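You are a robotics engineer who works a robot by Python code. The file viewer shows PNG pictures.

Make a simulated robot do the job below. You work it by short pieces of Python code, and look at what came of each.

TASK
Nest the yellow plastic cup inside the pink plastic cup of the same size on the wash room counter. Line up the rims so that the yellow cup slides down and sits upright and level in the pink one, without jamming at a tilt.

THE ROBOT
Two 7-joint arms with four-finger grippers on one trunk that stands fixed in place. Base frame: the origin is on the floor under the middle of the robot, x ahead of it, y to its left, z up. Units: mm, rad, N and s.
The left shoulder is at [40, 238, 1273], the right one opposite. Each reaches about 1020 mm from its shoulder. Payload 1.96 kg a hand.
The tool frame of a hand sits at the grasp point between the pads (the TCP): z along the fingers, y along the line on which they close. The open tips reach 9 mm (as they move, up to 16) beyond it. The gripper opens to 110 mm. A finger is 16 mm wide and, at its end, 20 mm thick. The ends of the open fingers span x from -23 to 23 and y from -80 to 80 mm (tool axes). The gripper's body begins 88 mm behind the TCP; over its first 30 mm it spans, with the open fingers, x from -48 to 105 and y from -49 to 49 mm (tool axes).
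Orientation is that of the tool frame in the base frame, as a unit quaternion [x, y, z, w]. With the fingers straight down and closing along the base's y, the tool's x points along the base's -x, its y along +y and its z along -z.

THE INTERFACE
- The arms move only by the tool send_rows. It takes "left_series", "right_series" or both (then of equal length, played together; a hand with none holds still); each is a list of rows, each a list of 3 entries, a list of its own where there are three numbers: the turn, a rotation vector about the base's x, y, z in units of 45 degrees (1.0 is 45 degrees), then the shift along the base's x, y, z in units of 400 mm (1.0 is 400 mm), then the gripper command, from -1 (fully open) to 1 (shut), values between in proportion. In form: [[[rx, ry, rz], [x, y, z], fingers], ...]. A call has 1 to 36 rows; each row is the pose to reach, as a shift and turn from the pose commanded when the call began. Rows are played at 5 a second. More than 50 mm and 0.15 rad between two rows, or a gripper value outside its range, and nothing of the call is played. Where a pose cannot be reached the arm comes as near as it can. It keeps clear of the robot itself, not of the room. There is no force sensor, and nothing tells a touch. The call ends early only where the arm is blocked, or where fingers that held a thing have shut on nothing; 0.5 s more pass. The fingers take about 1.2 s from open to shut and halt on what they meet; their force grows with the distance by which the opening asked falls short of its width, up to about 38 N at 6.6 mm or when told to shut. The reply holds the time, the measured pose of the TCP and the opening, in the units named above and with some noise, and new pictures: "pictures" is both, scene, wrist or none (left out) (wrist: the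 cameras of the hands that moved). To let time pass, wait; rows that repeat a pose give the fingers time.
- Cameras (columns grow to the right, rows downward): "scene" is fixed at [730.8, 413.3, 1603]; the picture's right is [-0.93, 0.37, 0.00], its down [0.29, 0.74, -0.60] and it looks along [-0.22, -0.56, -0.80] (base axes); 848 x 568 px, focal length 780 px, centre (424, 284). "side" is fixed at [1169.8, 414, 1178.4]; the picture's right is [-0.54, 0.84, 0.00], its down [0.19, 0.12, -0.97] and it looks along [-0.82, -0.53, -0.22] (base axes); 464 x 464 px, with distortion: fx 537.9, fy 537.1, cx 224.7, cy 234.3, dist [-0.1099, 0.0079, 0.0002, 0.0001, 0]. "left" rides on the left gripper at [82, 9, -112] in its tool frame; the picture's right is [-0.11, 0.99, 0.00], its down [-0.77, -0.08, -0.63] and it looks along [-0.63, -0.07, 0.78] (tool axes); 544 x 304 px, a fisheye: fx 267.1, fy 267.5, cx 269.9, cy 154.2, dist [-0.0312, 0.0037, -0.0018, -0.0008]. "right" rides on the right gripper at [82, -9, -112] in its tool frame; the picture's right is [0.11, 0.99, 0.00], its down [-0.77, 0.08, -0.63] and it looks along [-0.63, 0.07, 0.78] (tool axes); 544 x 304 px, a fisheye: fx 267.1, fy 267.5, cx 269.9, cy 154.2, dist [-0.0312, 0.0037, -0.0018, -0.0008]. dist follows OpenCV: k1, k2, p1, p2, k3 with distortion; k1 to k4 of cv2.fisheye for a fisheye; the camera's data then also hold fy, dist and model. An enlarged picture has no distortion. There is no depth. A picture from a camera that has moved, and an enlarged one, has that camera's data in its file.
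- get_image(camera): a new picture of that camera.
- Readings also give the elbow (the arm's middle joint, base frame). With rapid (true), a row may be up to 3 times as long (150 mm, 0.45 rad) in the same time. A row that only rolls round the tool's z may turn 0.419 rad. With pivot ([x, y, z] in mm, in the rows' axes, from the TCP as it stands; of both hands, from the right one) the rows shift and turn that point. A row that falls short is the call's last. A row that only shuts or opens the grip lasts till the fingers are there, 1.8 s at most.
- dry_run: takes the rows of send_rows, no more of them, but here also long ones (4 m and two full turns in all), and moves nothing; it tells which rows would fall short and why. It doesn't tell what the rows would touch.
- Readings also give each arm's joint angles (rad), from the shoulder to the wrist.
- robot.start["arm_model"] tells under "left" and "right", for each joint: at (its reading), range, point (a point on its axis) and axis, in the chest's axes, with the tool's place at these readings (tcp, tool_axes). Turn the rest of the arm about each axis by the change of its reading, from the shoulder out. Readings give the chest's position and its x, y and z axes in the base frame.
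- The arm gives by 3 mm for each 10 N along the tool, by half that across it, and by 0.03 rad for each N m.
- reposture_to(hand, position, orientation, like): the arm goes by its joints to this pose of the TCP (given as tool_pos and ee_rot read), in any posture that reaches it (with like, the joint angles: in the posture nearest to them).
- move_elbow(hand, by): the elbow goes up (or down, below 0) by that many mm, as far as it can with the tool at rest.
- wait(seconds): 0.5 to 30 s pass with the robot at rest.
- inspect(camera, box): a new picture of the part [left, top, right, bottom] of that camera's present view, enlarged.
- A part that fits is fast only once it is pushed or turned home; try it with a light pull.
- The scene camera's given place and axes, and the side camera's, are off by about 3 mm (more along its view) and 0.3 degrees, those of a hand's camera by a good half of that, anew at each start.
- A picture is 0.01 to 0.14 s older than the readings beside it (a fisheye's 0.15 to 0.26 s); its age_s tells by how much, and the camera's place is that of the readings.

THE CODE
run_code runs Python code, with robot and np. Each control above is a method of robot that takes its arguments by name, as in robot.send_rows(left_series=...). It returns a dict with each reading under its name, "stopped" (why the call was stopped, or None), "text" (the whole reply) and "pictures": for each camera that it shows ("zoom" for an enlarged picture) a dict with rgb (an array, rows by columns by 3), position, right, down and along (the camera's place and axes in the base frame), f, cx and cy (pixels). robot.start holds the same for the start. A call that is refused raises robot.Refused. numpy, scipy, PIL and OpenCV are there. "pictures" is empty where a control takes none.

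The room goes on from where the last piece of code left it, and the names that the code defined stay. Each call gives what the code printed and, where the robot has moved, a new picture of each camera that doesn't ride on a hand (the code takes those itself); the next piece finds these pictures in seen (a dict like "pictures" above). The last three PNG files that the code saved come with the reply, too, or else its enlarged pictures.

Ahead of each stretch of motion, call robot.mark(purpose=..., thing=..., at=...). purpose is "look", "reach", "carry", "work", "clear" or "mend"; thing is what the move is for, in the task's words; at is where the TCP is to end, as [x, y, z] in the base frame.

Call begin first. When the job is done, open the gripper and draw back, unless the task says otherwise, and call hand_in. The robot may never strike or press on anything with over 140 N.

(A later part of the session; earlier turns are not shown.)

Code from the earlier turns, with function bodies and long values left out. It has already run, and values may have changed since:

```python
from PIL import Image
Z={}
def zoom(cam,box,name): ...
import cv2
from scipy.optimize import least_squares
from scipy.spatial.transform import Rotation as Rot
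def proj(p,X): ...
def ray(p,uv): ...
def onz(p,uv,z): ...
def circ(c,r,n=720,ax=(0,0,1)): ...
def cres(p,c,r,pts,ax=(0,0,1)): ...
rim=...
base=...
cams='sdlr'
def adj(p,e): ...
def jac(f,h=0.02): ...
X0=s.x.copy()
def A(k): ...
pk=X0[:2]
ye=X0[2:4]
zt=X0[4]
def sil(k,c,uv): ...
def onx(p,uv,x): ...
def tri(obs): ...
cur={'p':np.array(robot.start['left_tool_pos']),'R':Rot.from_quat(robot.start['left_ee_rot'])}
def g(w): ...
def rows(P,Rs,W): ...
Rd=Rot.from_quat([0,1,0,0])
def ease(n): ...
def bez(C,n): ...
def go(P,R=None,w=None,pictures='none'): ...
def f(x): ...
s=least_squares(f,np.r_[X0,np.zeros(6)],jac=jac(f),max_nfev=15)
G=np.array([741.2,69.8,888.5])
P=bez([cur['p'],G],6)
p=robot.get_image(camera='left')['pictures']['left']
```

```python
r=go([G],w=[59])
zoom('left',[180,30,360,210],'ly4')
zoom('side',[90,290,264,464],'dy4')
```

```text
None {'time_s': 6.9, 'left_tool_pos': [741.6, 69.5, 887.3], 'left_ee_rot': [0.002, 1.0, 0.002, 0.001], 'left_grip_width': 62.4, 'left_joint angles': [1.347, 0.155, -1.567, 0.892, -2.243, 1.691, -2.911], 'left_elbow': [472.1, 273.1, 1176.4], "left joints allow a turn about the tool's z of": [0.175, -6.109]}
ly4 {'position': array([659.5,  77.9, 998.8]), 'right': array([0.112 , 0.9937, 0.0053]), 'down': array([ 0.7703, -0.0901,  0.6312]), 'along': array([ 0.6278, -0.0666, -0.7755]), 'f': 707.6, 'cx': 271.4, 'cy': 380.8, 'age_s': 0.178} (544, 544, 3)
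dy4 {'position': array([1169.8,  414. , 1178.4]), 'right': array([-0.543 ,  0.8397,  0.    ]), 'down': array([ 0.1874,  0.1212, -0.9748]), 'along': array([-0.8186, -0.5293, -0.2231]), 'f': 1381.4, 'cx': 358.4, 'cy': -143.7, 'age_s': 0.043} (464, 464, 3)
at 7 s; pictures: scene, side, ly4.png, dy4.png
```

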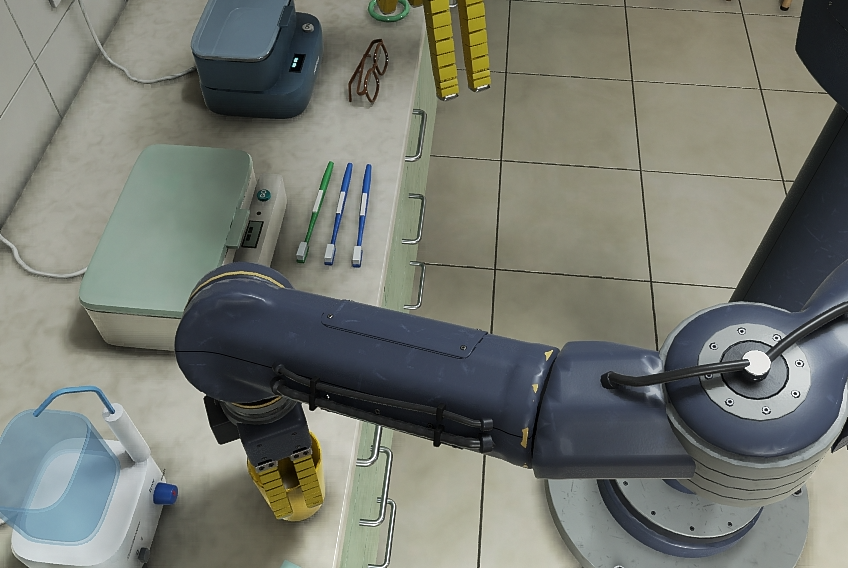

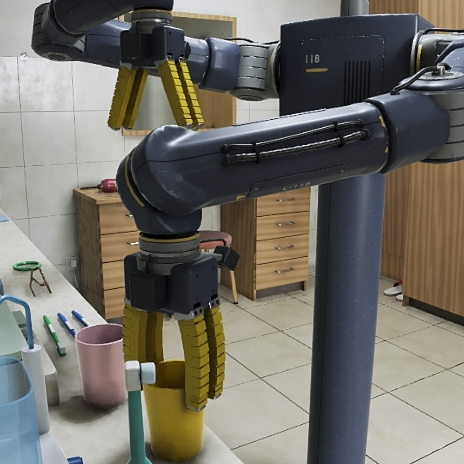

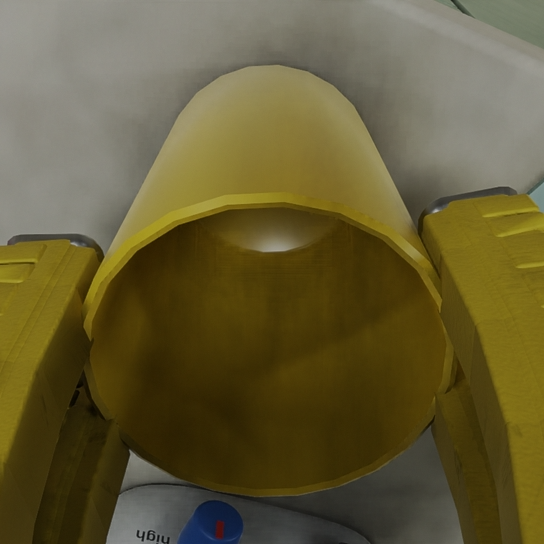

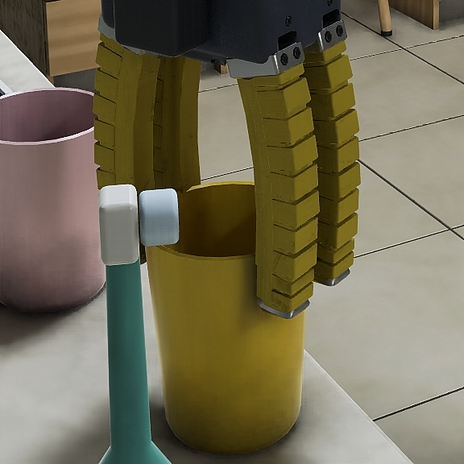

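```python
H=np.array([703.6,-80.8,998])
C=[G,G+[0,0,150],[725,5,1045],[703.6,-80.8,1045],H]
Pd=bez(C,200); d=np.linalg.norm(Pd[:,:2]-H[:2],axis=1); cl=(Pd[:,2]-G[2]-94)[d<85].min(); print('clearance',cl)
assert cl>12
robot.mark(purpose='carry',thing='yellow plastic cup',at=[703.6,-80.8,926])
r=go(bez(C,15))
p=robot.get_image(camera='left')['pictures']['left']; Z['l5']=p
zoom('left',[180,10,360,210],'ly5')
zoom('side',[30,220,170,360],'dy5')
zoom('scene',[200,240,360,400],'sy5')
```

```text
clearance 15.5
None {'time_s': 10.4, 'left_tool_pos': [702.5, -80.8, 997.2], 'left_ee_rot': [0.001, 1.0, -0.001, -0.001], 'left_grip_width': 59.6, 'left_joint angles': [1.492, -0.056, -1.559, 0.897, -2.231, 1.859, -2.78], 'left_elbow': [478.4, 181.5, 1237.9], "left joints allow a turn about the tool's z of": [0.175, -5.934]}
ly5 {'position': array([ 620.7,  -72.2, 1109. ]), 'right': array([ 0.1106,  0.9939, -0.0015]), 'down': array([ 0.7724, -0.085 ,  0.6295]), 'along': array([ 0.6255, -0.0708, -0.7771]), 'f': 634.2, 'cx': 271.5, 'cy': 403.3, 'age_s': 0.161} (544, 544, 3)
dy5 {'position': array([1169.8,  414. , 1178.4]), 'right': array([-0.543 ,  0.8397,  0.    ]), 'down': array([ 0.1874,  0.1212, -0.9748]), 'along': array([-0.8186, -0.5293, -0.2231]), 'f': 1732.3, 'cx': 640.3, 'cy': 48.3, 'age_s': 0.026} (464, 464, 3)
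sy5 {'position': array([ 730.8,  413.3, 1603. ]), 'right': array([-0.9296,  0.3687,  0.    ]), 'down': array([ 0.2941,  0.7415, -0.603 ]), 'along': array([-0.2223, -0.5606, -0.7977]), 'f': 2770.0, 'cx': 935.2, 'cy': 156.2, 'age_s': 0.034} (568, 848, 3)
at 10 s; pictures: scene, side, ly5.png, dy5.png, sy5.png
```

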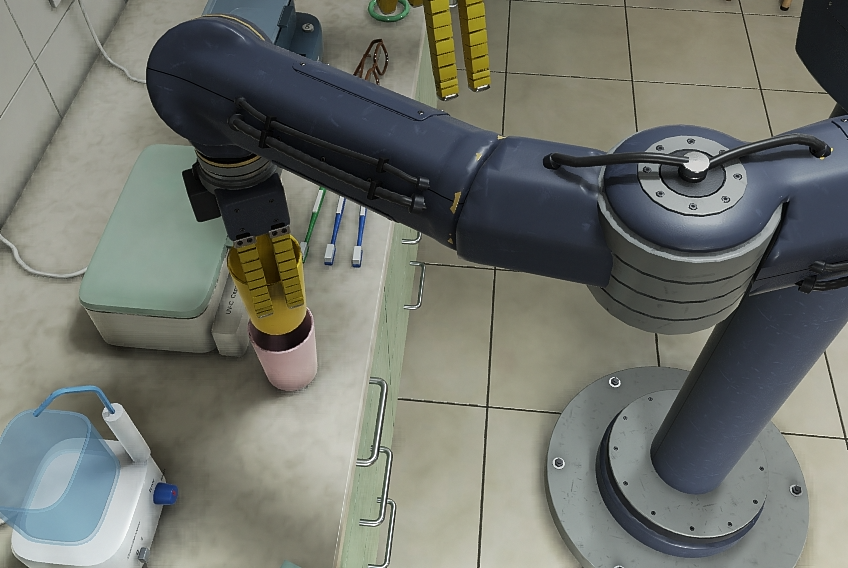

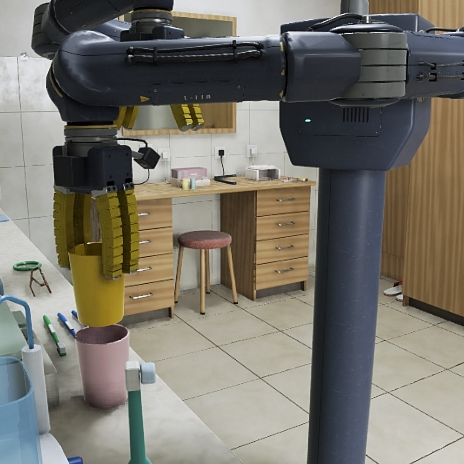

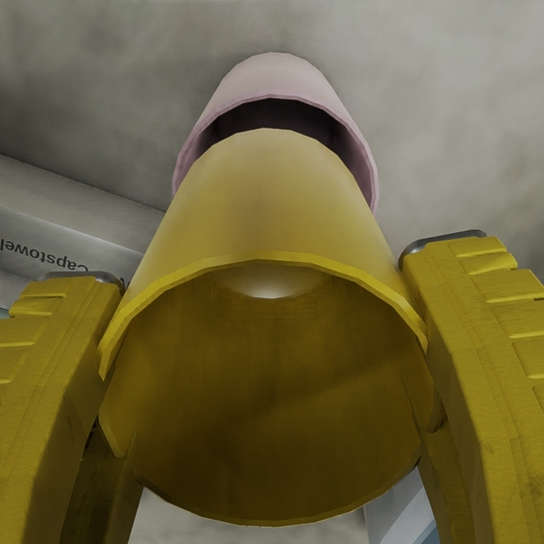

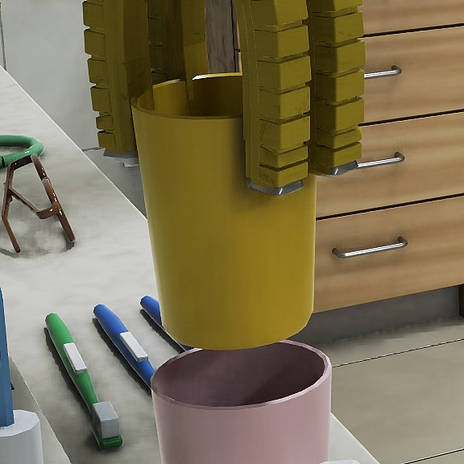

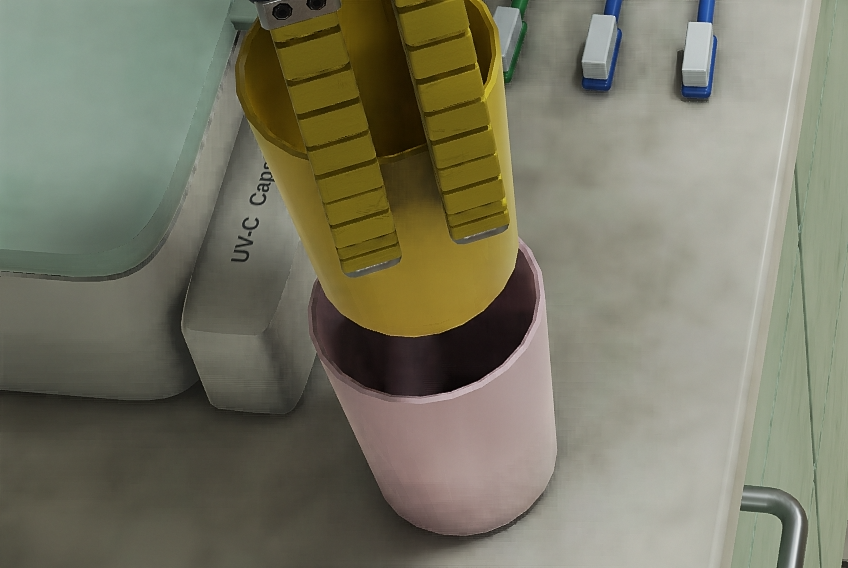

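```python
X1=s.x.copy(); E=X1[8:32].reshape(4,6)*np.array([2,2,2,.0035,.0035,.0035])*np.array([1,1,.65,.65])[:,None]
yr={'ly5':[(99,349),(118,310),(150,281),(192,261),(240,252),(292,251),(339,261),(383,285),(414,318),(246,526),(288,526),(329,519),(366,503),(205,517),(169,502)],
'dy5':[(131,101),(195,76),(236,73),(160,83)],
'sy5':[(236,70),(241,42),(238,95),(504,55),(498,25),(486,5)]}
yb={'ly5':[(198,160),(216,144),(238,133),(264,128),(290,130),(315,138),(336,154)],
'dy5':[(170,339),(190,347),(225,350),(260,346),(290,337),(306,326)],
'sy5':[(335,305),(357,324),(382,334),(412,336),(443,331),(472,318),(496,298),(512,274)]}
pr={'ly5':[(172,183),(178,156),(193,131),(214,111),(241,99),(272,94),(302,96),(330,108),(354,127),(371,152),(379,180)],
'dy5':[(151,381),(331,366),(300,342),(320,351)],
'sy5':[(309,316),(314,285),(545,290),(540,265),(420,402),(390,401),(455,397),(485,385),(510,367),(360,392),(335,376)]}
pb={'ly5':[(235,66),(252,56),(271,52),(292,55),(311,64)],'sy5':[(395,511),(420,526),(445,534),(470,535),(497,529),(521,516),(541,498),(553,476)]}
for k in pr: print(k,cres(A(k),[*X1[:2],X1[4]],36,pr[k]).round(1))
ff=lambda x:np.concatenate([cres(A(k),x,36,pr[k]) for k in pr]+[cres(A(k),x-[0,0,93.6],29.5,pb[k]) for k in pb])
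q=least_squares(ff,np.r_[X1[:2],894],jac=jac(ff)); print('pink',q.x.round(1),q.fun.std())
def ff(x):
    t=x[:3]; ax=np.array([x[3],x[4],93.6]); b=t-ax/np.linalg.norm(ax)*93.6
    return np.concatenate([cres(A(k),t,36,yr[k],ax) for k in yr]+[cres(A(k),b,29.5,yb[k],ax) for k in yb])
q=least_squares(ff,[703,-81,1003,0,0],jac=jac(ff)); print('yellow top',q.x.round(1),'base',(q.x[:2]-q.x[3:]).round(1),q.fun.std()); print(q.fun.round(1))
Y=q.x.copy()
zoom('right',[240,100,350,210],'ry5')
for k in ('ly5','dy5','ry5'):
    im=Z[k]['rgb'].copy(); ax=np.r_[Y[3:],93.6]
    for c,rr,a,col in ((Y[:3],36,ax,(255,0,0)),(Y[:3]-ax,29.5,ax,(255,0,0)),([*X1[:2],894],36,(0,0,1),(0,255,255))):
        for u in proj(A(k),circ(c,rr,90,a)): cv2.circle(im,tuple(int(round(v)) for v in u),1,col,-1)
    Image.fromarray(im).save(k+'o.png')
```

```text
ly5 [ 2.9  3.   4.   4.3  5.9  6.1  3.8  2.6  0.3 -1.9 -3.1]
dy5 [ 0.3  1.  -0.4  1. ]
sy5 [ 1.3  0.2 -0.2 -0.9  2.   1.1  1.1  0.5  0.5  0.7  0.2]
pink [704.2 -79.6 895.5] 1.59089841065677
yellow top [ 7.0290e+02 -8.1600e+01  1.0103e+03  4.0000e-01  4.0000e-01] base [702.6 -82. ] 2.13840123996058
[ 4.   0.1 -0.7 -0.   1.9  0.8  0.   1.6  4.7 -0.7 -0.8 -1.6 -0.6  0.8
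  1.6  0.3 -0.   0.3 -0.   2.9  0.5  3.2 -4.6 -3.3 -1.9  2.6  2.2  1.5
  0.8 -0.  -2.  -2.2 -2.7 -3.4 -3.5 -3.1 -2.8 -1.2  2.4  2.1  1.8  2.5
  2.2  1.9  1.4  0.2]
ry5 {'position': array([ 425. , -158.1, 1273.7]), 'right': array([-0.1329,  0.9911, -0.0012]), 'down': array([0.7714, 0.1042, 0.6277]), 'along': array([ 0.6223,  0.0825, -0.7784]), 'f': 1258.0, 'cx': 145.2, 'cy': 267.7, 'age_s': 0.201} (544, 544, 3)
at 10 s; pictures: ly5o.png, dy5o.png, ry5o.png
```

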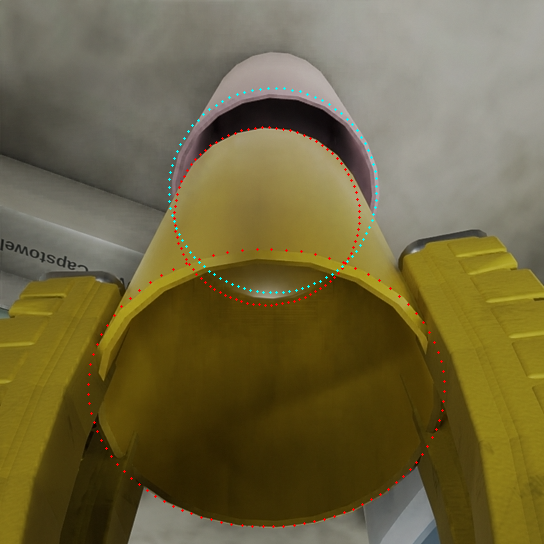

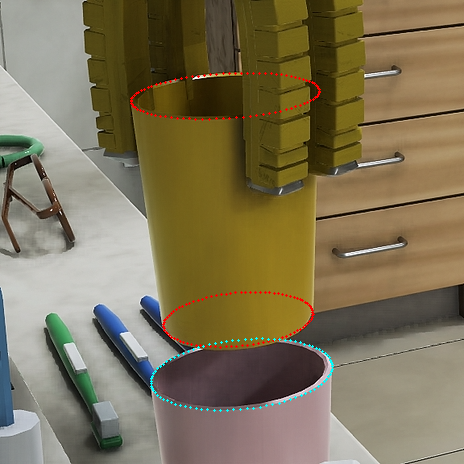

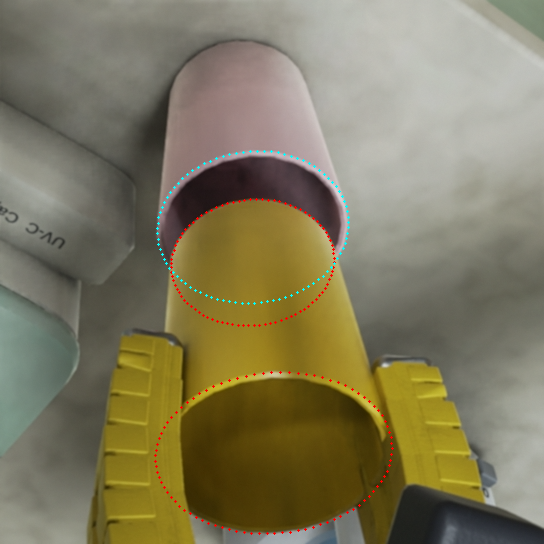

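```python
D=np.array([704.9,-79.0,921.0])
robot.mark(purpose='carry',thing='yellow plastic cup',at=D.tolist())
n=11; e=ease(n); exy=np.clip(np.arange(1,n+1)/2,0,1)
P=np.c_[H[:2]+(D[:2]-H[:2])*exy[:,None],H[2]+(D[2]-H[2])*e]
r=go(P)
zoom('left',[180,10,360,210],'ly6')
zoom('side',[35,280,175,420],'dy6')
zoom('scene',[215,265,355,405],'sy6')
```

```text
stopped in row 10 (left hand): the held thing left the tool; the commanded pose is now the measured one {'time_s': 12.6, 'left_tool_pos': [704.6, -80.4, 923.2], 'left_ee_rot': [0.002, 1.0, 0.002, -0.001], 'left_grip_width': 58.2, 'left_joint angles': [1.384, -0.084, -1.559, 0.82, -2.276, 1.77, -2.784], 'left_elbow': [471.9, 167.2, 1193.1], "left joints allow a turn about the tool's z of": [0.175, -5.934]}
ly6 {'position': array([ 623.6,  -72. , 1035. ]), 'right': array([0.1093, 0.994 , 0.003 ]), 'down': array([ 0.7738, -0.087 ,  0.6274]), 'along': array([ 0.6239, -0.0662, -0.7787]), 'f': 634.2, 'cx': 271.5, 'cy': 403.3, 'age_s': 0.168} (544, 544, 3)
dy6 {'position': array([1169.8,  414. , 1178.4]), 'right': array([-0.543 ,  0.8397,  0.    ]), 'down': array([ 0.1874,  0.1212, -0.9748]), 'along': array([-0.8186, -0.5293, -0.2231]), 'f': 1716.7, 'cx': 622.8, 'cy': -146.5, 'age_s': 0.032} (464, 464, 3)
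sy6 {'position': array([ 730.8,  413.3, 1603. ]), 'right': array([-0.9296,  0.3687,  0.    ]), 'down': array([ 0.2941,  0.7415, -0.603 ]), 'along': array([-0.2223, -0.5606, -0.7977]), 'f': 3165.7, 'cx': 987.9, 'cy': 77.1, 'age_s': 0.041} (568, 848, 3)
at 13 s; pictures: scene, side, ly6.png, dy6.png, sy6.png
```

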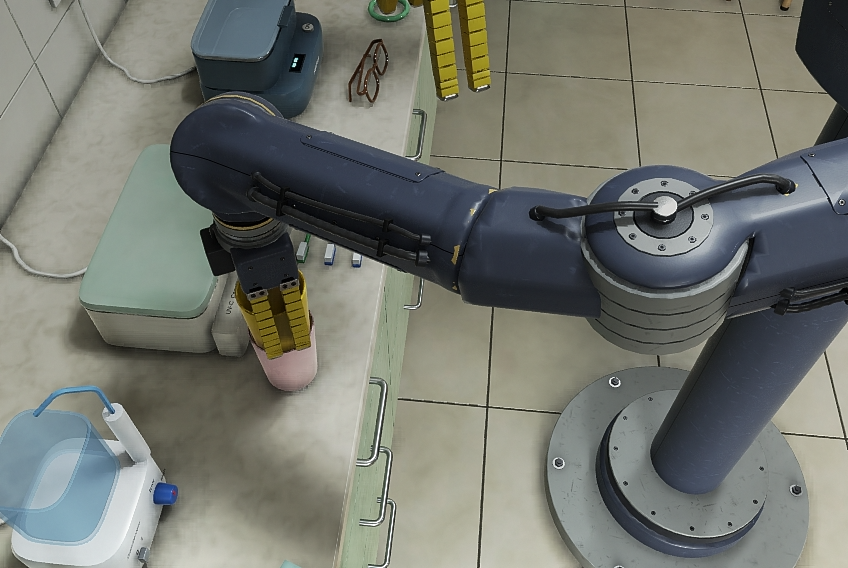

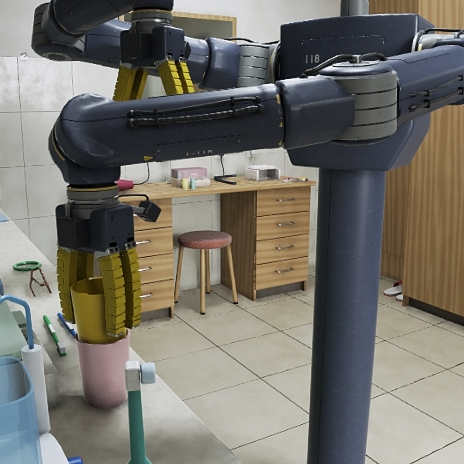

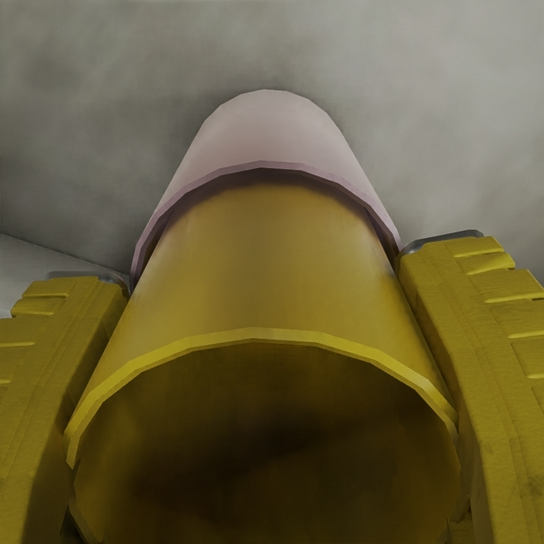

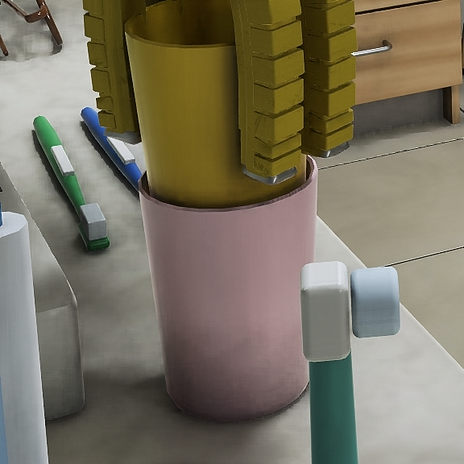

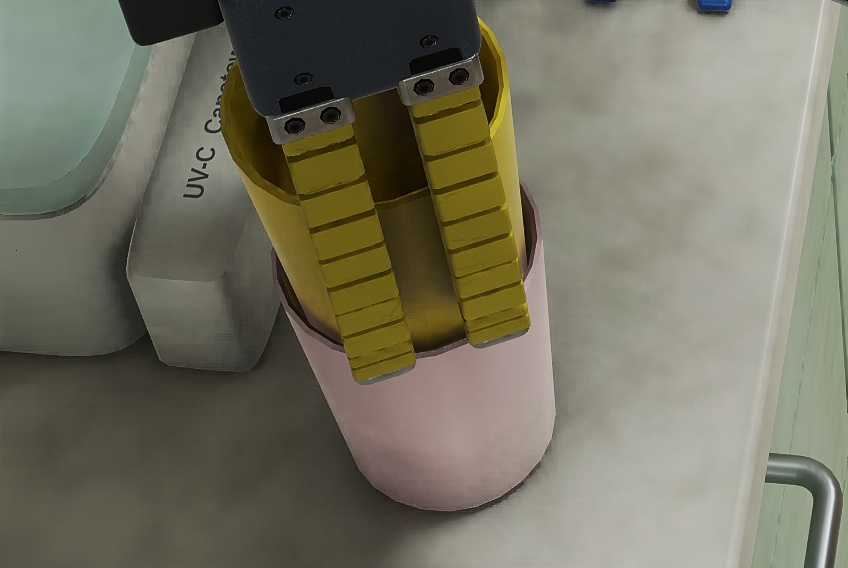

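```python
cur['p']=np.array(r['left_tool_pos']); cur['R']=Rot.from_quat(r['left_ee_rot'])
print(r['text'])
zoom('side',[60,270,145,355],'dy7')
zoom('right',[250,100,335,185],'ry7')
zoom('left',[175,50,365,260],'ly7')
```

```text
time_s: 12.6
left_tool_pos: [704.6, -80.4, 923.2]
left_ee_rot: [0.002, 1.0, 0.002, -0.001]
left_grip_width: 58.2
left_joint angles: [1.384, -0.084, -1.559, 0.82, -2.276, 1.77, -2.784]
left_elbow: [471.9, 167.2, 1193.1]
right_tool_pos: [506.9, -146.7, 1161.5]
right_ee_rot: [-0.014, 1.0, 0.001, 0.0]
right_grip_width: 110.0
right_joint angles: [1.754, 0.634, -1.487, 1.99, -2.059, 2.075, -2.496]
right_elbow: [411.5, -471.0, 1344.6]
left joints allow a turn about the tool's z of: [0.175, -5.934]
chest position: [-0.7, -0.6, 1272.8]
chest axes: [[1.0, 0.0, 0.0], [0.0, 1.0, 0.0001], [0.0, -0.0001, 1.0]]
stopped in row 10 (left hand): the held thing left the tool; the commanded pose is now the measured one
dy7 {'position': array([1169.8,  414. , 1178.4]), 'right': array([-0.543 ,  0.8397,  0.    ]), 'down': array([ 0.1874,  0.1212, -0.9748]), 'along': array([-0.8186, -0.5293, -0.2231]), 'f': 2853.8, 'cx': 888.0, 'cy': -189.0, 'age_s': 0.032} (464, 464, 3)
ry7 {'position': array([ 425.1, -158.2, 1273.6]), 'right': array([-0.1329,  0.9911, -0.0013]), 'down': array([0.7714, 0.1043, 0.6277]), 'along': array([ 0.6222,  0.0824, -0.7785]), 'f': 1654.7, 'cx': 125.4, 'cy': 348.0, 'age_s': 0.207} (544, 544, 3)
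ly7 {'position': array([ 623.6,  -72. , 1035. ]), 'right': array([0.1093, 0.994 , 0.003 ]), 'down': array([ 0.7738, -0.087 ,  0.6274]), 'along': array([ 0.6239, -0.0662, -0.7787]), 'f': 620.3, 'cx': 271.5, 'cy': 269.6, 'age_s': 0.168} (544, 544, 3)
at 13 s; pictures: dy7.png, ry7.png, ly7.png
```

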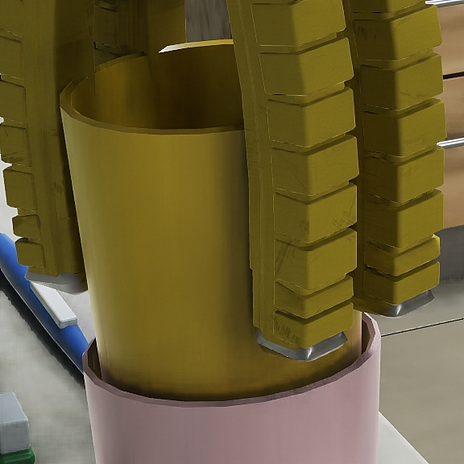

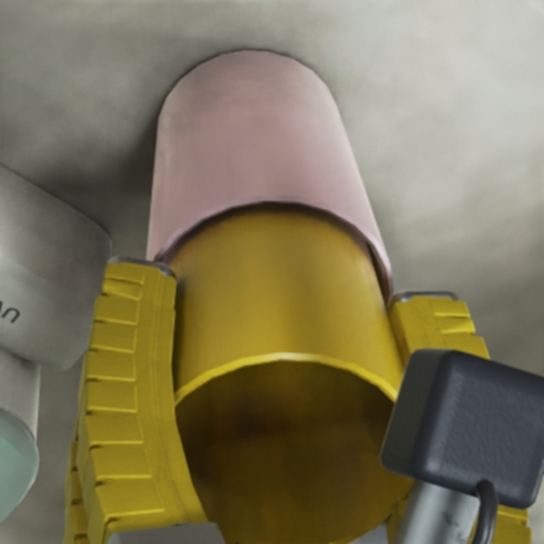

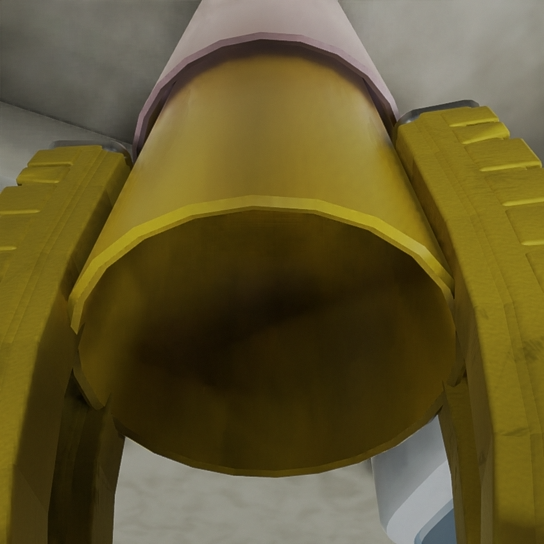

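```python
yr={'ly7':[(69,297),(92,261),(133,229),(187,206),(248,195),(312,198),(370,214),(417,243),(447,277),(149,447),(194,466),(244,476),(296,476),(345,466),(390,447),(424,420)],
'dy7':[(60,97),(69,84),(90,72),(160,48),(195,42),(230,39)],
'ry7':[(176,393),(210,370),(246,357),(284,352),(322,356),(360,368),(392,388)]}
ys={'dy7':[(63,130),(76,220),(88,295),(96,345)],'ly7':[(100,235),(125,180),(150,130),(400,160),(425,210),(382,120)],'sy6':[(240,172),(270,240),(517,150),(522,200)],'ry7':[(385,295),(398,345)]}
def wall(p,t,ax,uv,r0=36,k=0.064):
    ax=ax/np.linalg.norm(ax); d=ray(p,uv); o=p['position']; n=np.cross(d,ax); n/=np.linalg.norm(n)
    sol=np.linalg.lstsq(np.stack([d,ax],1),t-o,rcond=None)[0]
    return (abs((t-o)@n)-(r0-k*sol[1]))*p['f']/sol[0]
def fity(yr,ys,x0):
    def ff(x):
        t=x[:3]; ax=np.array([x[3],x[4],93.6])
        return np.concatenate([cres(A(k),t,36,yr[k],ax) for k in yr]+[[wall(A(k),t,ax,u) for u in ys[k]] for k in ys])
    q=least_squares(ff,x0,jac=jac(ff)); print('yellow top',q.x.round(1),'base',(q.x[:2]-q.x[3:]).round(1),'tilt deg',np.degrees(np.hypot(*q.x[3:])/93.6).round(2),q.fun.std().round(2)); print(q.fun.round(1)); return q.x
np.set_printoptions(suppress=True)
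Y=fity(yr,ys,[704,-80,958,0,0])
print(cres(A('sy6'),[*X1[:2],800.4],29.5,[(390,497),(420,508),(450,511),(483,505),(512,491),(537,468)]).round(1))
print(cres(A('ry7'),[*X1[:2],800.4],29.5,[(190,68),(215,54),(245,49),(275,53),(300,64)]).round(1))
```

```text
yellow top [705.2 -80.7 961.    2.4  -0.7] base [702.8 -80. ] tilt deg 1.55 1.82
[ 1.8  1.2  1.2  0.4 -0.7 -1.  -0.7  2.1  5.2  3.1  0.5 -1.3 -1.8 -0.7
  0.9  4.9  0.7 -0.8  0.1 -1.7 -2.  -1.9  1.1 -0.3 -1.4 -1.9 -0.9 -0.4
 -0.5 -1.3  0.7  1.2  1.6 -2.3 -1.1 -1.8 -1.   0.7 -0.7 -3.7  0.2  1.4
 -0.4  3.1  2.3]
[ 1.4  2.2  1.4  0.8  0.2 -0.3]
[-1.7 -1.8 -0.2  1.6  2.6]
at 13 s; pictures: none, as the robot has not moved
```

```python
def enh(k,box,gam=0.5,sc=2):
    im=Z[k]['rgb'][box[1]:box[3],box[0]:box[2]].astype(float)/255
    im=(im**gam); im=(im-im.min())/(np.percentile(im,97)-im.min())
    Image.fromarray((np.clip(im,0,1)*255).astype(np.uint8)).resize(((box[2]-box[0])*sc,(box[3]-box[1])*sc),Image.LANCZOS).save(k+'e.png')
enh('ly2',[70,140,470,400]); enh('sy',[250,150,610,400]); enh('sy5',[300,230,560,410],sc=3)
for z in (802,805,808,812):
    print(z,[round(float(np.linalg.norm(onz(Z['ly2'],u,z-1.7)[:2]-[740.7,69.3])),1) for u in [(275,278),(230,271),(320,267),(190,246),(355,238)]],[round(float(np.linalg.norm(onz(A('sy'),u,z)[:2]-X1[2:4])),1) for u in [(373,370),(385,342),(405,318)]])
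```

```text
802 [25.5, 25.8, 26.1, 26.8, 26.6] [25.6, 25.8, 25.7]
805 [24.2, 24.6, 24.9, 25.9, 25.8] [24.8, 24.7, 24.5]
808 [22.9, 23.4, 23.8, 25.0, 25.0] [24.1, 23.7, 23.2]
812 [21.2, 21.9, 22.4, 23.9, 24.0] [23.2, 22.4, 21.6]
at 13 s; pictures: ly2e.png, sye.png, sy5e.png
```

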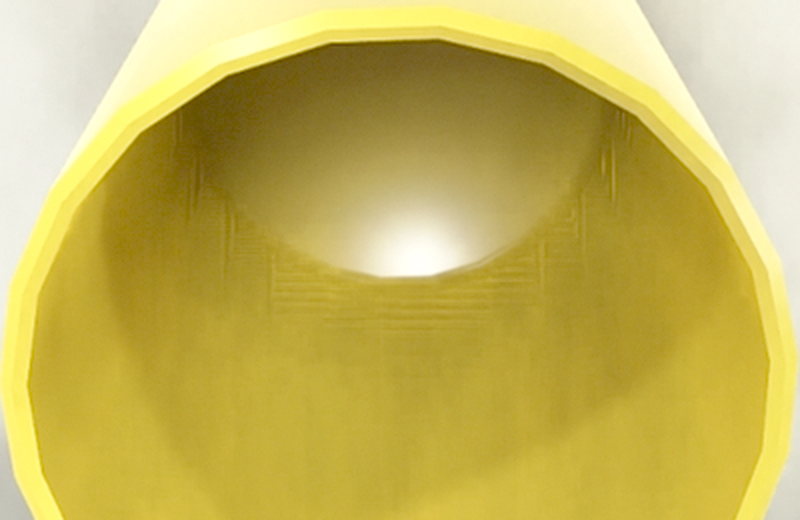

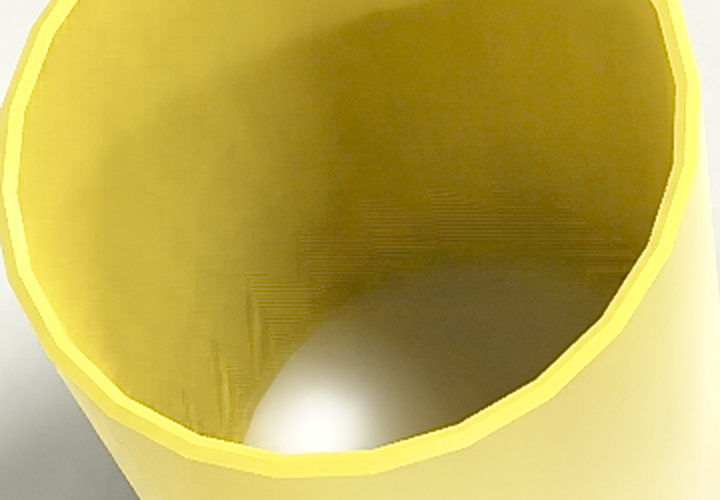

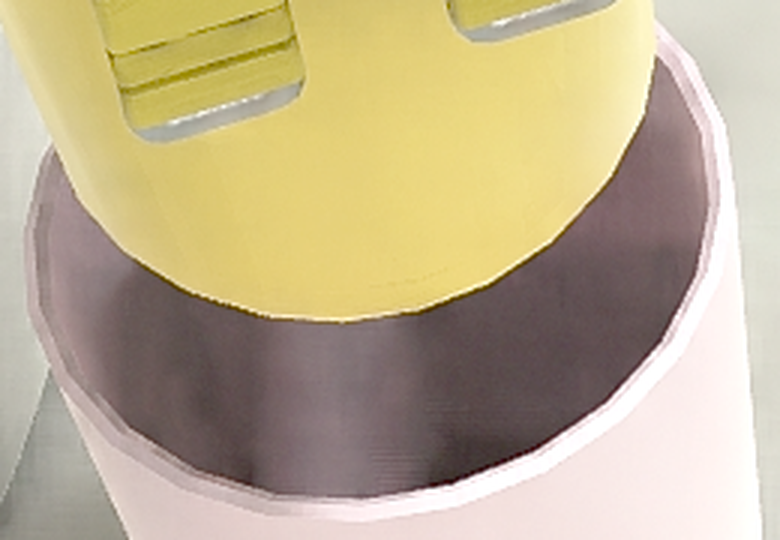

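```python
robot.mark(purpose='carry',thing='yellow plastic cup',at=cur['p'].tolist())
r=go([cur['p'].copy()],w=[78])
zoom('side',[60,270,145,355],'dy8')
zoom('right',[250,100,335,185],'ry8')
zoom('left',[175,50,365,260],'ly8')
```

```text
None {'time_s': 13.3, 'left_tool_pos': [704.6, -80.4, 923.1], 'left_ee_rot': [0.002, 1.0, 0.002, -0.001], 'left_grip_width': 79.0, 'left_joint angles': [1.384, -0.084, -1.559, 0.819, -2.276, 1.772, -2.784], 'left_elbow': [470.7, 167.5, 1193.1], "left joints allow a turn about the tool's z of": [0.175, -5.934]}
dy8 {'position': array([1169.8,  414. , 1178.4]), 'right': array([-0.543 ,  0.8397,  0.    ]), 'down': array([ 0.1874,  0.1212, -0.9748]), 'along': array([-0.8186, -0.5293, -0.2231]), 'f': 2853.8, 'cx': 888.0, 'cy': -189.0, 'age_s': 0.016} (464, 464, 3)
ry8 {'position': array([ 425. , -158.2, 1273.6]), 'right': array([-0.1328,  0.9911, -0.0012]), 'down': array([0.7715, 0.1042, 0.6276]), 'along': array([ 0.6222,  0.0824, -0.7785]), 'f': 1654.7, 'cx': 125.4, 'cy': 348.0, 'age_s': 0.224} (544, 544, 3)
ly8 {'position': array([ 623.6,  -72. , 1035. ]), 'right': array([0.1093, 0.994 , 0.0031]), 'down': array([ 0.7738, -0.087 ,  0.6274]), 'along': array([ 0.6239, -0.0661, -0.7787]), 'f': 620.3, 'cx': 271.5, 'cy': 269.6, 'age_s': 0.185} (544, 544, 3)
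at 13 s; pictures: scene, side, dy8.png, ry8.png, ly8.png
```

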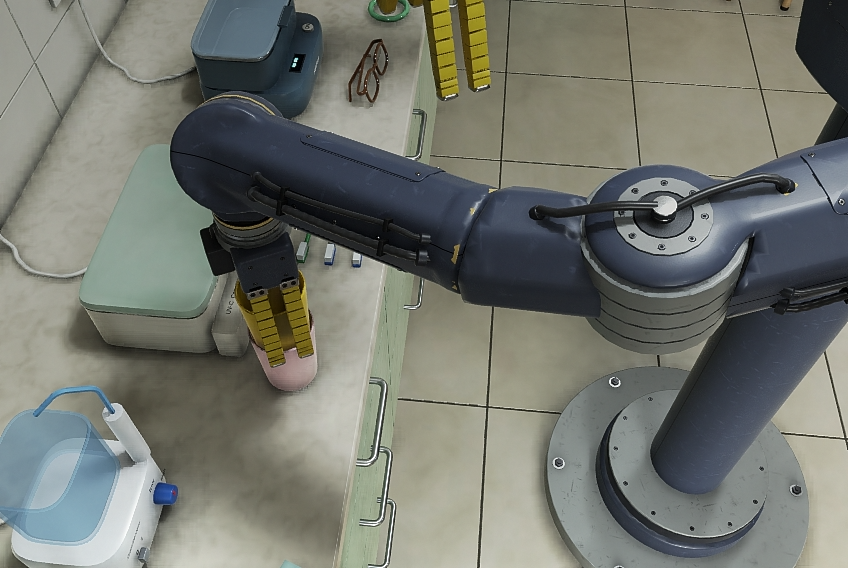

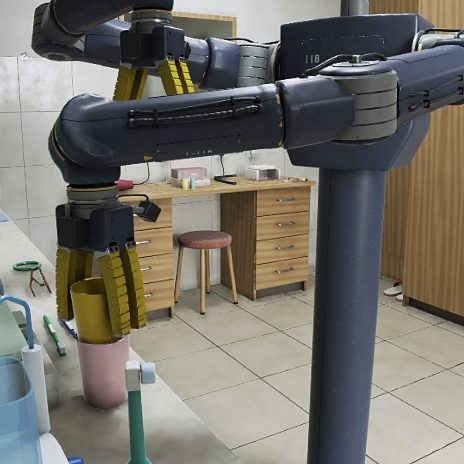

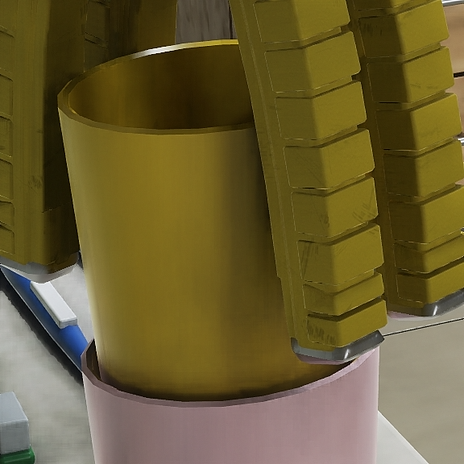

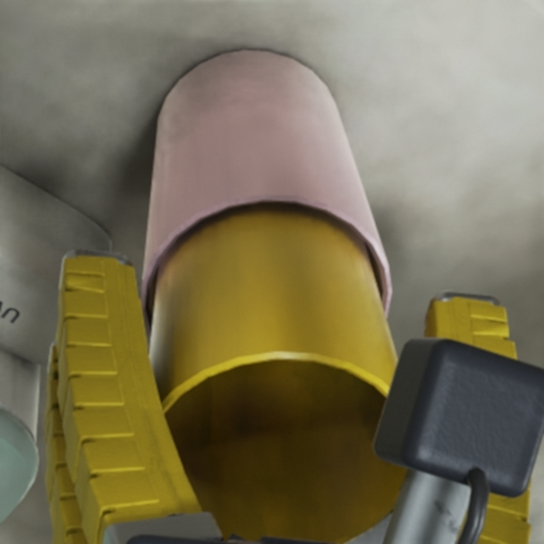

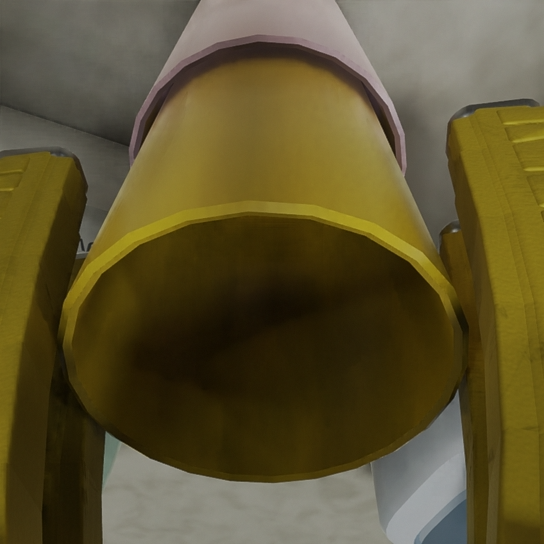

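```python
def oval(c,r,e,n=720,ax=(0,0,1)):
    P=circ([0,0,0],1,n,ax); t=np.linspace(0,2*np.pi,n,endpoint=False)
    return np.array(c)+P*(r*(1+(e[0]*np.cos(2*t)+e[1]*np.sin(2*t))/36))[:,None]
def pres(p,W,pts):
    P=proj(p,W); T=np.roll(P,-1,0)-np.roll(P,1,0); T/=np.linalg.norm(T,axis=1)[:,None]
    N=np.stack([T[:,1],-T[:,0]],1); pts=np.array(pts,float)
    i=np.argmin(((pts[:,None]-P[None])**2).sum(2),1)
    return ((pts-P[i])*N[i]).sum(1)
def f2(x):
    px,py,yx,yy,zt,rt,zb,rb=x[:8]
    E=x[8:32].reshape(4,6); e2=x[32:38]
    o=[]
    for k in rim:
        i=cams.index(k[0]); sc=np.array([2,2,2,.0035,.0035,.0035])*(1 if i<2 else .65)
        p=adj(Z[k],E[i]*sc+(e2*np.array([.5,.5,.5,.002,.002,.002]) if k[-1]=='2' else 0))
        c,e=((px,py),x[38:40]) if k[1]=='p' else ((yx,yy),x[40:42])
        o+=list(pres(p,oval((*c,zt),rt,e),rim[k])/1.5); o+=list(pres(p,oval((*c,zb),rb,e),base[k])/2.5)
    return np.r_[o,x[8:38]]
s2=least_squares(f2,np.r_[X1,np.zeros(4)],jac=jac(f2),max_nfev=12)
print(s2.x[:8].round(1),'oval pink',s2.x[38:40].round(2),'yellow',s2.x[40:].round(2),np.std(s2.fun)); print(s2.x[8:38].reshape(5,6).round(2))
print(np.sqrt(np.diag(np.linalg.inv(s2.jac.T@s2.jac)))[38:].round(2))
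zoom('left',[205,45,335,125],'lg8')
zoom('side',[68,305,140,377],'dg8')
zoom('scene',[235,290,330,375],'sg8')
```

```text
[703.8 -80.3 741.   70.6 894.   36.  800.5  29.5] oval pink [0.06 0.16] yellow [-0.04 -0.04] 0.5770535406985274
[[ 1.24 -1.   -1.04  2.73 -0.41  0.04]
 [-0.19 -0.12 -0.44 -1.06  0.43 -0.31]
 [-0.19  0.67  1.27  0.56  0.68  0.44]
 [-0.5   0.05 -0.31 -0.23  0.24  0.09]
 [ 0.83  0.24  0.45 -1.17 -0.78  2.41]]
[0.07 0.07 0.05 0.05]
lg8 {'position': array([ 623.6,  -72. , 1035. ]), 'right': array([0.1093, 0.994 , 0.0031]), 'down': array([ 0.7738, -0.087 ,  0.6274]), 'along': array([ 0.6239, -0.0661, -0.7787]), 'f': 1024.4, 'cx': 271.3, 'cy': 556.3, 'age_s': 0.185} (544, 544, 3)
dg8 {'position': array([1169.8,  414. , 1178.4]), 'right': array([-0.543 ,  0.8397,  0.    ]), 'down': array([ 0.1874,  0.1212, -0.9748]), 'along': array([-0.8186, -0.5293, -0.2231]), 'f': 3352.8, 'cx': 994.4, 'cy': -443.2, 'age_s': 0.016} (464, 464, 3)
sg8 {'position': array([ 730.8,  413.3, 1603. ]), 'right': array([-0.9296,  0.3687,  0.    ]), 'down': array([ 0.2941,  0.7415, -0.603 ]), 'along': array([-0.2223, -0.5606, -0.7977]), 'f': 5214.1, 'cx': 1369.6, 'cy': -40.1, 'age_s': 0.024} (568, 848, 3)
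at 13 s; pictures: lg8.png, dg8.png, sg8.png
```

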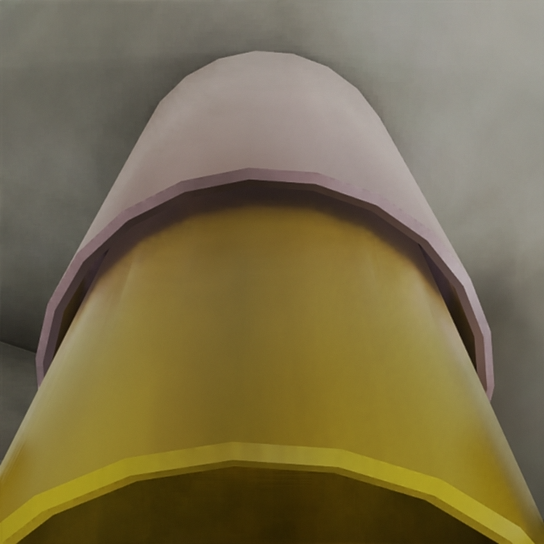

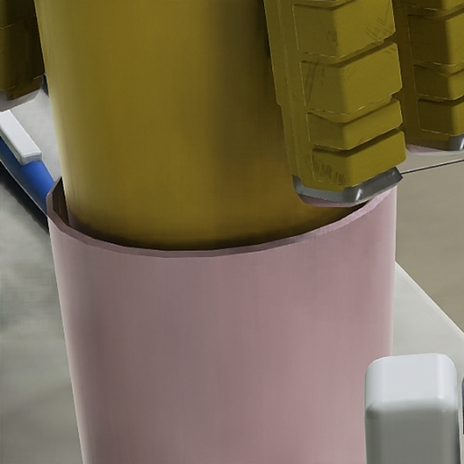

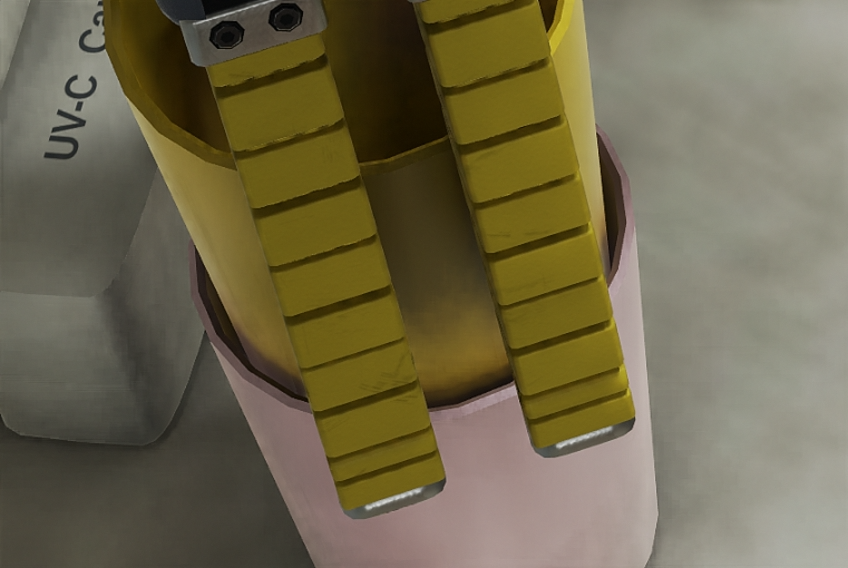

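```python
from scipy.ndimage import map_coordinates, gaussian_filter
def snap(k,pts,nrm,w=5):
    im=gaussian_filter(Z[k]['rgb'].astype(float),(0.8,0.8,0)); out=[]
    for u,n in zip(np.array(pts,float),np.broadcast_to(np.array(nrm,float),(len(pts),2))):
        n=n/np.linalg.norm(n); ts=np.arange(-w,w+.01,.25); t=np.array([-n[1],n[0]])
        prof=sum(np.stack([map_coordinates(im[...,c],((u+a*t)[None]+ts[:,None]*n)[:,::-1].T,order=1) for c in range(3)],1) for a in (-2,-1,0,1,2))
        gm=np.linalg.norm(np.gradient(prof,axis=0),axis=1); gm=np.convolve(gm,np.ones(5)/5,'same'); out.append(u+ts[np.argmax(gm)]*n)
    return np.array(out)
def silz(k,uv):
    p=A(k); d=ray(p,uv); o=p['position']; c=X1[:2]; t=((c-o[:2])@d[:2])/(d[:2]@d[:2]); X=o+t*d
    return X
def wallmm(k,t,ax,uv):
    p=A(k); ax=ax/np.linalg.norm(ax); d=ray(p,uv); o=p['position']
    T=np.linspace(50,1100,10501); Q=o+T[:,None]*d-t; h=-Q@ax; rr=np.linalg.norm(Q+h[:,None]*ax,axis=1)-(36-0.064*h); i=np.argmin(rr)
    return round(rr[i],2),round((o+T[i]*d)[2])
up=np.array([0,0,1.])
YS={'lg8':[(10,450),(35,402),(60,355),(80,316),(532,487),(500,420),(470,358),(445,305)],
'dg8':[(37,20),(48,90),(58,160),(66,210)],
'sg8':[(150,150),(180,215),(215,290),(588,50),(596,120),(606,220)],
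'ry8':[(150,340),(155,295),(390,328),(380,290)],
'dy8':[(62,130),(75,220),(90,310),(95,345)]}
PS={'lg8':[(70,268),(100,211),(140,135),(455,251),(420,182),(390,123)],
'dg8':[(52,250),(65,350),(79,450),(396,220),(394,290),(392,345)],
'sg8':[(225,370),(265,455),(305,540),(640,300),(648,400),(655,490)],
'ry8':[(147,240),(152,180),(157,130),(378,235),(358,175),(340,122)]}
for k in YS:
    YS[k]=snap(k,YS[k],(1,0)); print(k,'Y',[tuple(map(float,wallmm(k,np.r_[X1[:2],961],up,u))) for u in YS[k]])
    if k in PS:
        PS[k]=snap(k,PS[k],(1,0)); print(k,'P',[tuple(map(float,wallmm(k,np.r_[X1[:2],894],up,u))) for u in PS[k]])
def rimsnap(k,Y,angs,w=7):
    ax=np.r_[Y[3:],93.6]; P=proj(A(k),circ(Y[:3],36,360,ax)); T=np.roll(P,-1,0)-np.roll(P,1,0); N=np.stack([T[:,1],-T[:,0]],1)
    i=np.array(angs)%360; return snap(k,P[i],N[i],w)
yr={'ly8':[(62,308),(82,270),(124,238),(180,214),(243,201),(308,203),(367,219),(415,248),(449,285),(467,345),(60,350),(140,453),(188,473),(240,482),(292,482),(342,471),(388,451),(424,424)],
'dy8':[(57,97),(66,84),(88,71),(120,58),(160,48),(195,42),(230,39)],'ry8':[(176,391),(210,369),(246,356),(284,352),(322,356),(360,369),(390,388)]}
Y=fity(yr,YS,[705,-81,961,2,-1])
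```

```text
lg8 Y [(-0.36, 937.0), (-0.41, 926.0), (-0.5, 913.0), (-0.59, 900.0), (-1.7, 943.0), (-1.5, 929.0), (-1.31, 912.0), (-1.08, 895.0)]
lg8 P [(-0.63, 892.0), (-0.6, 866.0), (-0.41, 819.0), (-0.6, 884.0), (-0.66, 850.0), (0.52, 813.0)]
dg8 Y [(1.14, 935.0), (0.91, 919.0), (0.14, 904.0), (0.43, 893.0)]
dg8 P [(0.26, 884.0), (0.14, 862.0), (0.12, 838.0), (-0.12, 883.0), (-1.07, 867.0), (-0.79, 855.0)]
sg8 Y [(0.45, 942.0), (0.33, 924.0), (0.21, 901.0), (-1.0, 939.0), (-0.88, 920.0), (-0.72, 892.0)]
sg8 P [(0.1, 880.0), (0.02, 851.0), (0.04, 822.0), (-0.28, 867.0), (-0.35, 836.0), (-0.45, 806.0)]
ry8 Y [(0.82, 915.0), (0.59, 895.0), (-0.92, 921.0), (-0.61, 903.0)]
ry8 P [(0.41, 868.0), (0.38, 835.0), (0.35, 805.0), (-0.17, 879.0), (-0.28, 846.0), (-0.4, 813.0)]
dy8 Y [(1.45, 954.0), (1.02, 931.0), (0.42, 908.0), (0.57, 898.0)]
yellow top [705.4 -81.4 961.7   1.7  -1.1] base [703.8 -80.3] tilt deg 1.22 2.12
[ 1.8  0.8  3.9  4.3  2.   0.6  0.2  2.1  3.1  2.9  3.6 -1.1 -2.8 -2.7
 -2.7 -0.5  1.7  4.2  1.6  1.2  1.8  0.9  0.6 -0.1 -0.2 -0.3 -1.9 -3.7
 -3.8 -3.3 -2.6 -2.6 -1.4 -1.6 -1.9 -2.3 -1.8 -1.8 -2.  -2.  -1.1 -0.6
 -2.6 -0.2 -3.6 -2.3 -0.8  3.2  1.6 -0.8  1.1  1.2  0.7  0.7 -1.3 -1.1
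 -1.5 -0.1]
at 13 s; pictures: none, as the robot has not moved
```

```python
def phase(k,c,ax=(0,0,1),a0=0,a1=360,r=33.5,w=1.3,cam=None,ret=False):
    p=cam or A(k); im=gaussian_filter(Z[k]['rgb'].astype(float),(0.7,0.7,0))
    U=circ([0,0,0],1,720,ax); idx=np.arange(2*a0,2*a1)%720; t=np.radians(np.arange(2*a0,2*a1)/2)
    r0=np.full(len(t),float(r))
    for it in range(3):
        dr=np.arange(-w,w,.03) if it==0 else np.arange(-.7,.7,.02)
        W=np.array(c)+U[idx][:,None]*(r0[:,None]+dr)[...,None]
        P=proj(p,W.reshape(-1,3))
        prof=np.stack([map_coordinates(im[...,j],P[:,::-1].T,order=3) for j in range(3)],1).reshape(len(t),len(dr),3)
        gm=np.linalg.norm(np.gradient(prof,axis=1),axis=2); rr=r0+dr[gm.argmax(1)]
        tt=(t-t.mean())/(np.ptp(t)/2)
        B=np.c_[np.polynomial.legendre.legvander(tt,max(2,int((a1-a0)/40))),np.cos(24*t),np.sin(24*t)]
        wt=np.ones(len(t))
        for _ in range(10):
            co=np.linalg.lstsq(B*wt[:,None],rr*wt,rcond=None)[0]; res=rr-B@co; wt=1/np.sqrt(1+(res/.1)**2)
        r0=B[:,:-2]@co[:-2]
    ph=np.degrees(np.arctan2(co[-1],co[-2]))/24%15
    print(k,'vertex at %.1f deg  amp %.2f  mad %.2f  r %.1f'%(ph,np.hypot(*co[-2:]),np.median(abs(res)),r0.mean())); return ph
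print('pink'); 
phase('sp',[*X1[:2],894]); phase('rp',[*X1[:2],894]); phase('ly5',[705.5,-79.6,894.5],a0=135,a1=225); phase('sy5',[*X1[:2],894],a0=20,a1=160); phase('lg8',[704.5,-80.3,894.5],a0=120,a1=240,r=36)
print('yellow')
phase('sy',[*X1[2:4],894]); phase('ly2',[740.7,69.3,892.3],cam=Z['ly2'],a0=100,a1=260); phase('ly4',[741.5,69.5,895],a0=130,a1=230); phase('ly5',[702.9,-81.6,1010.3],a0=130,a1=230)
phase('ly7',[705.2,-80.7,961],(2.4,-.7,93.6),a0=130,a1=230); phase('ly8',Y[:3],np.r_[Y[3:],93.6],a0=130,a1=230)
```

```text
pink
sp vertex at 11.9 deg  amp 0.11  mad 0.03  r 33.3
rp vertex at 12.2 deg  amp 0.11  mad 0.02  r 33.4
ly5 vertex at 11.8 deg  amp 0.10  mad 0.04  r 34.6
sy5 vertex at 11.8 deg  amp 0.11  mad 0.02  r 33.1
lg8 vertex at 12.6 deg  amp 0.12  mad 0.04  r 35.6
yellow
sy vertex at 3.4 deg  amp 0.11  mad 0.02  r 33.4
ly2 vertex at 3.2 deg  amp 0.11  mad 0.04  r 33.4
ly4 vertex at 3.3 deg  amp 0.12  mad 0.08  r 33.7
ly5 vertex at 11.5 deg  amp 0.19  mad 0.11  r 33.6
ly7 vertex at 11.9 deg  amp 0.19  mad 0.12  r 33.7
ly8 vertex at 12.1 deg  amp 0.22  mad 0.23  r 33.3
at 13 s; pictures: none, as the robot has not moved
```

```python
for k in ('rp','ry5','ry7','ry8'): phase(k,[*X1[:2],894],a0=125,a1=255,w=1.0)
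for k in ('ly6','ly7','ly8','lg8'): phase(k,[704.5,-80.3,894.3],a0=125,a1=235,w=1.0)
R18=Rot.from_euler('z',18,degrees=True)*Rd
print(robot.dry_run(left_series=rows([[705,-80,955],[705,-80,962],[705,-80,925]],[Rd,R18,R18],[78]*3))['text'])
```

```text
rp vertex at 12.4 deg  amp 0.11  mad 0.02  r 33.4
ry5 vertex at 12.7 deg  amp 0.11  mad 0.06  r 33.5
ry7 vertex at 11.8 deg  amp 0.10  mad 0.04  r 33.9
ry8 vertex at 12.7 deg  amp 0.11  mad 0.04  r 34.2
ly6 vertex at 11.8 deg  amp 0.12  mad 0.02  r 34.4
ly7 vertex at 11.7 deg  amp 0.12  mad 0.02  r 34.4
ly8 vertex at 12.6 deg  amp 0.11  mad 0.03  r 34.0
lg8 vertex at 12.6 deg  amp 0.11  mad 0.02  r 34.0
every row is in reach
at 13 s; pictures: scene, side
```

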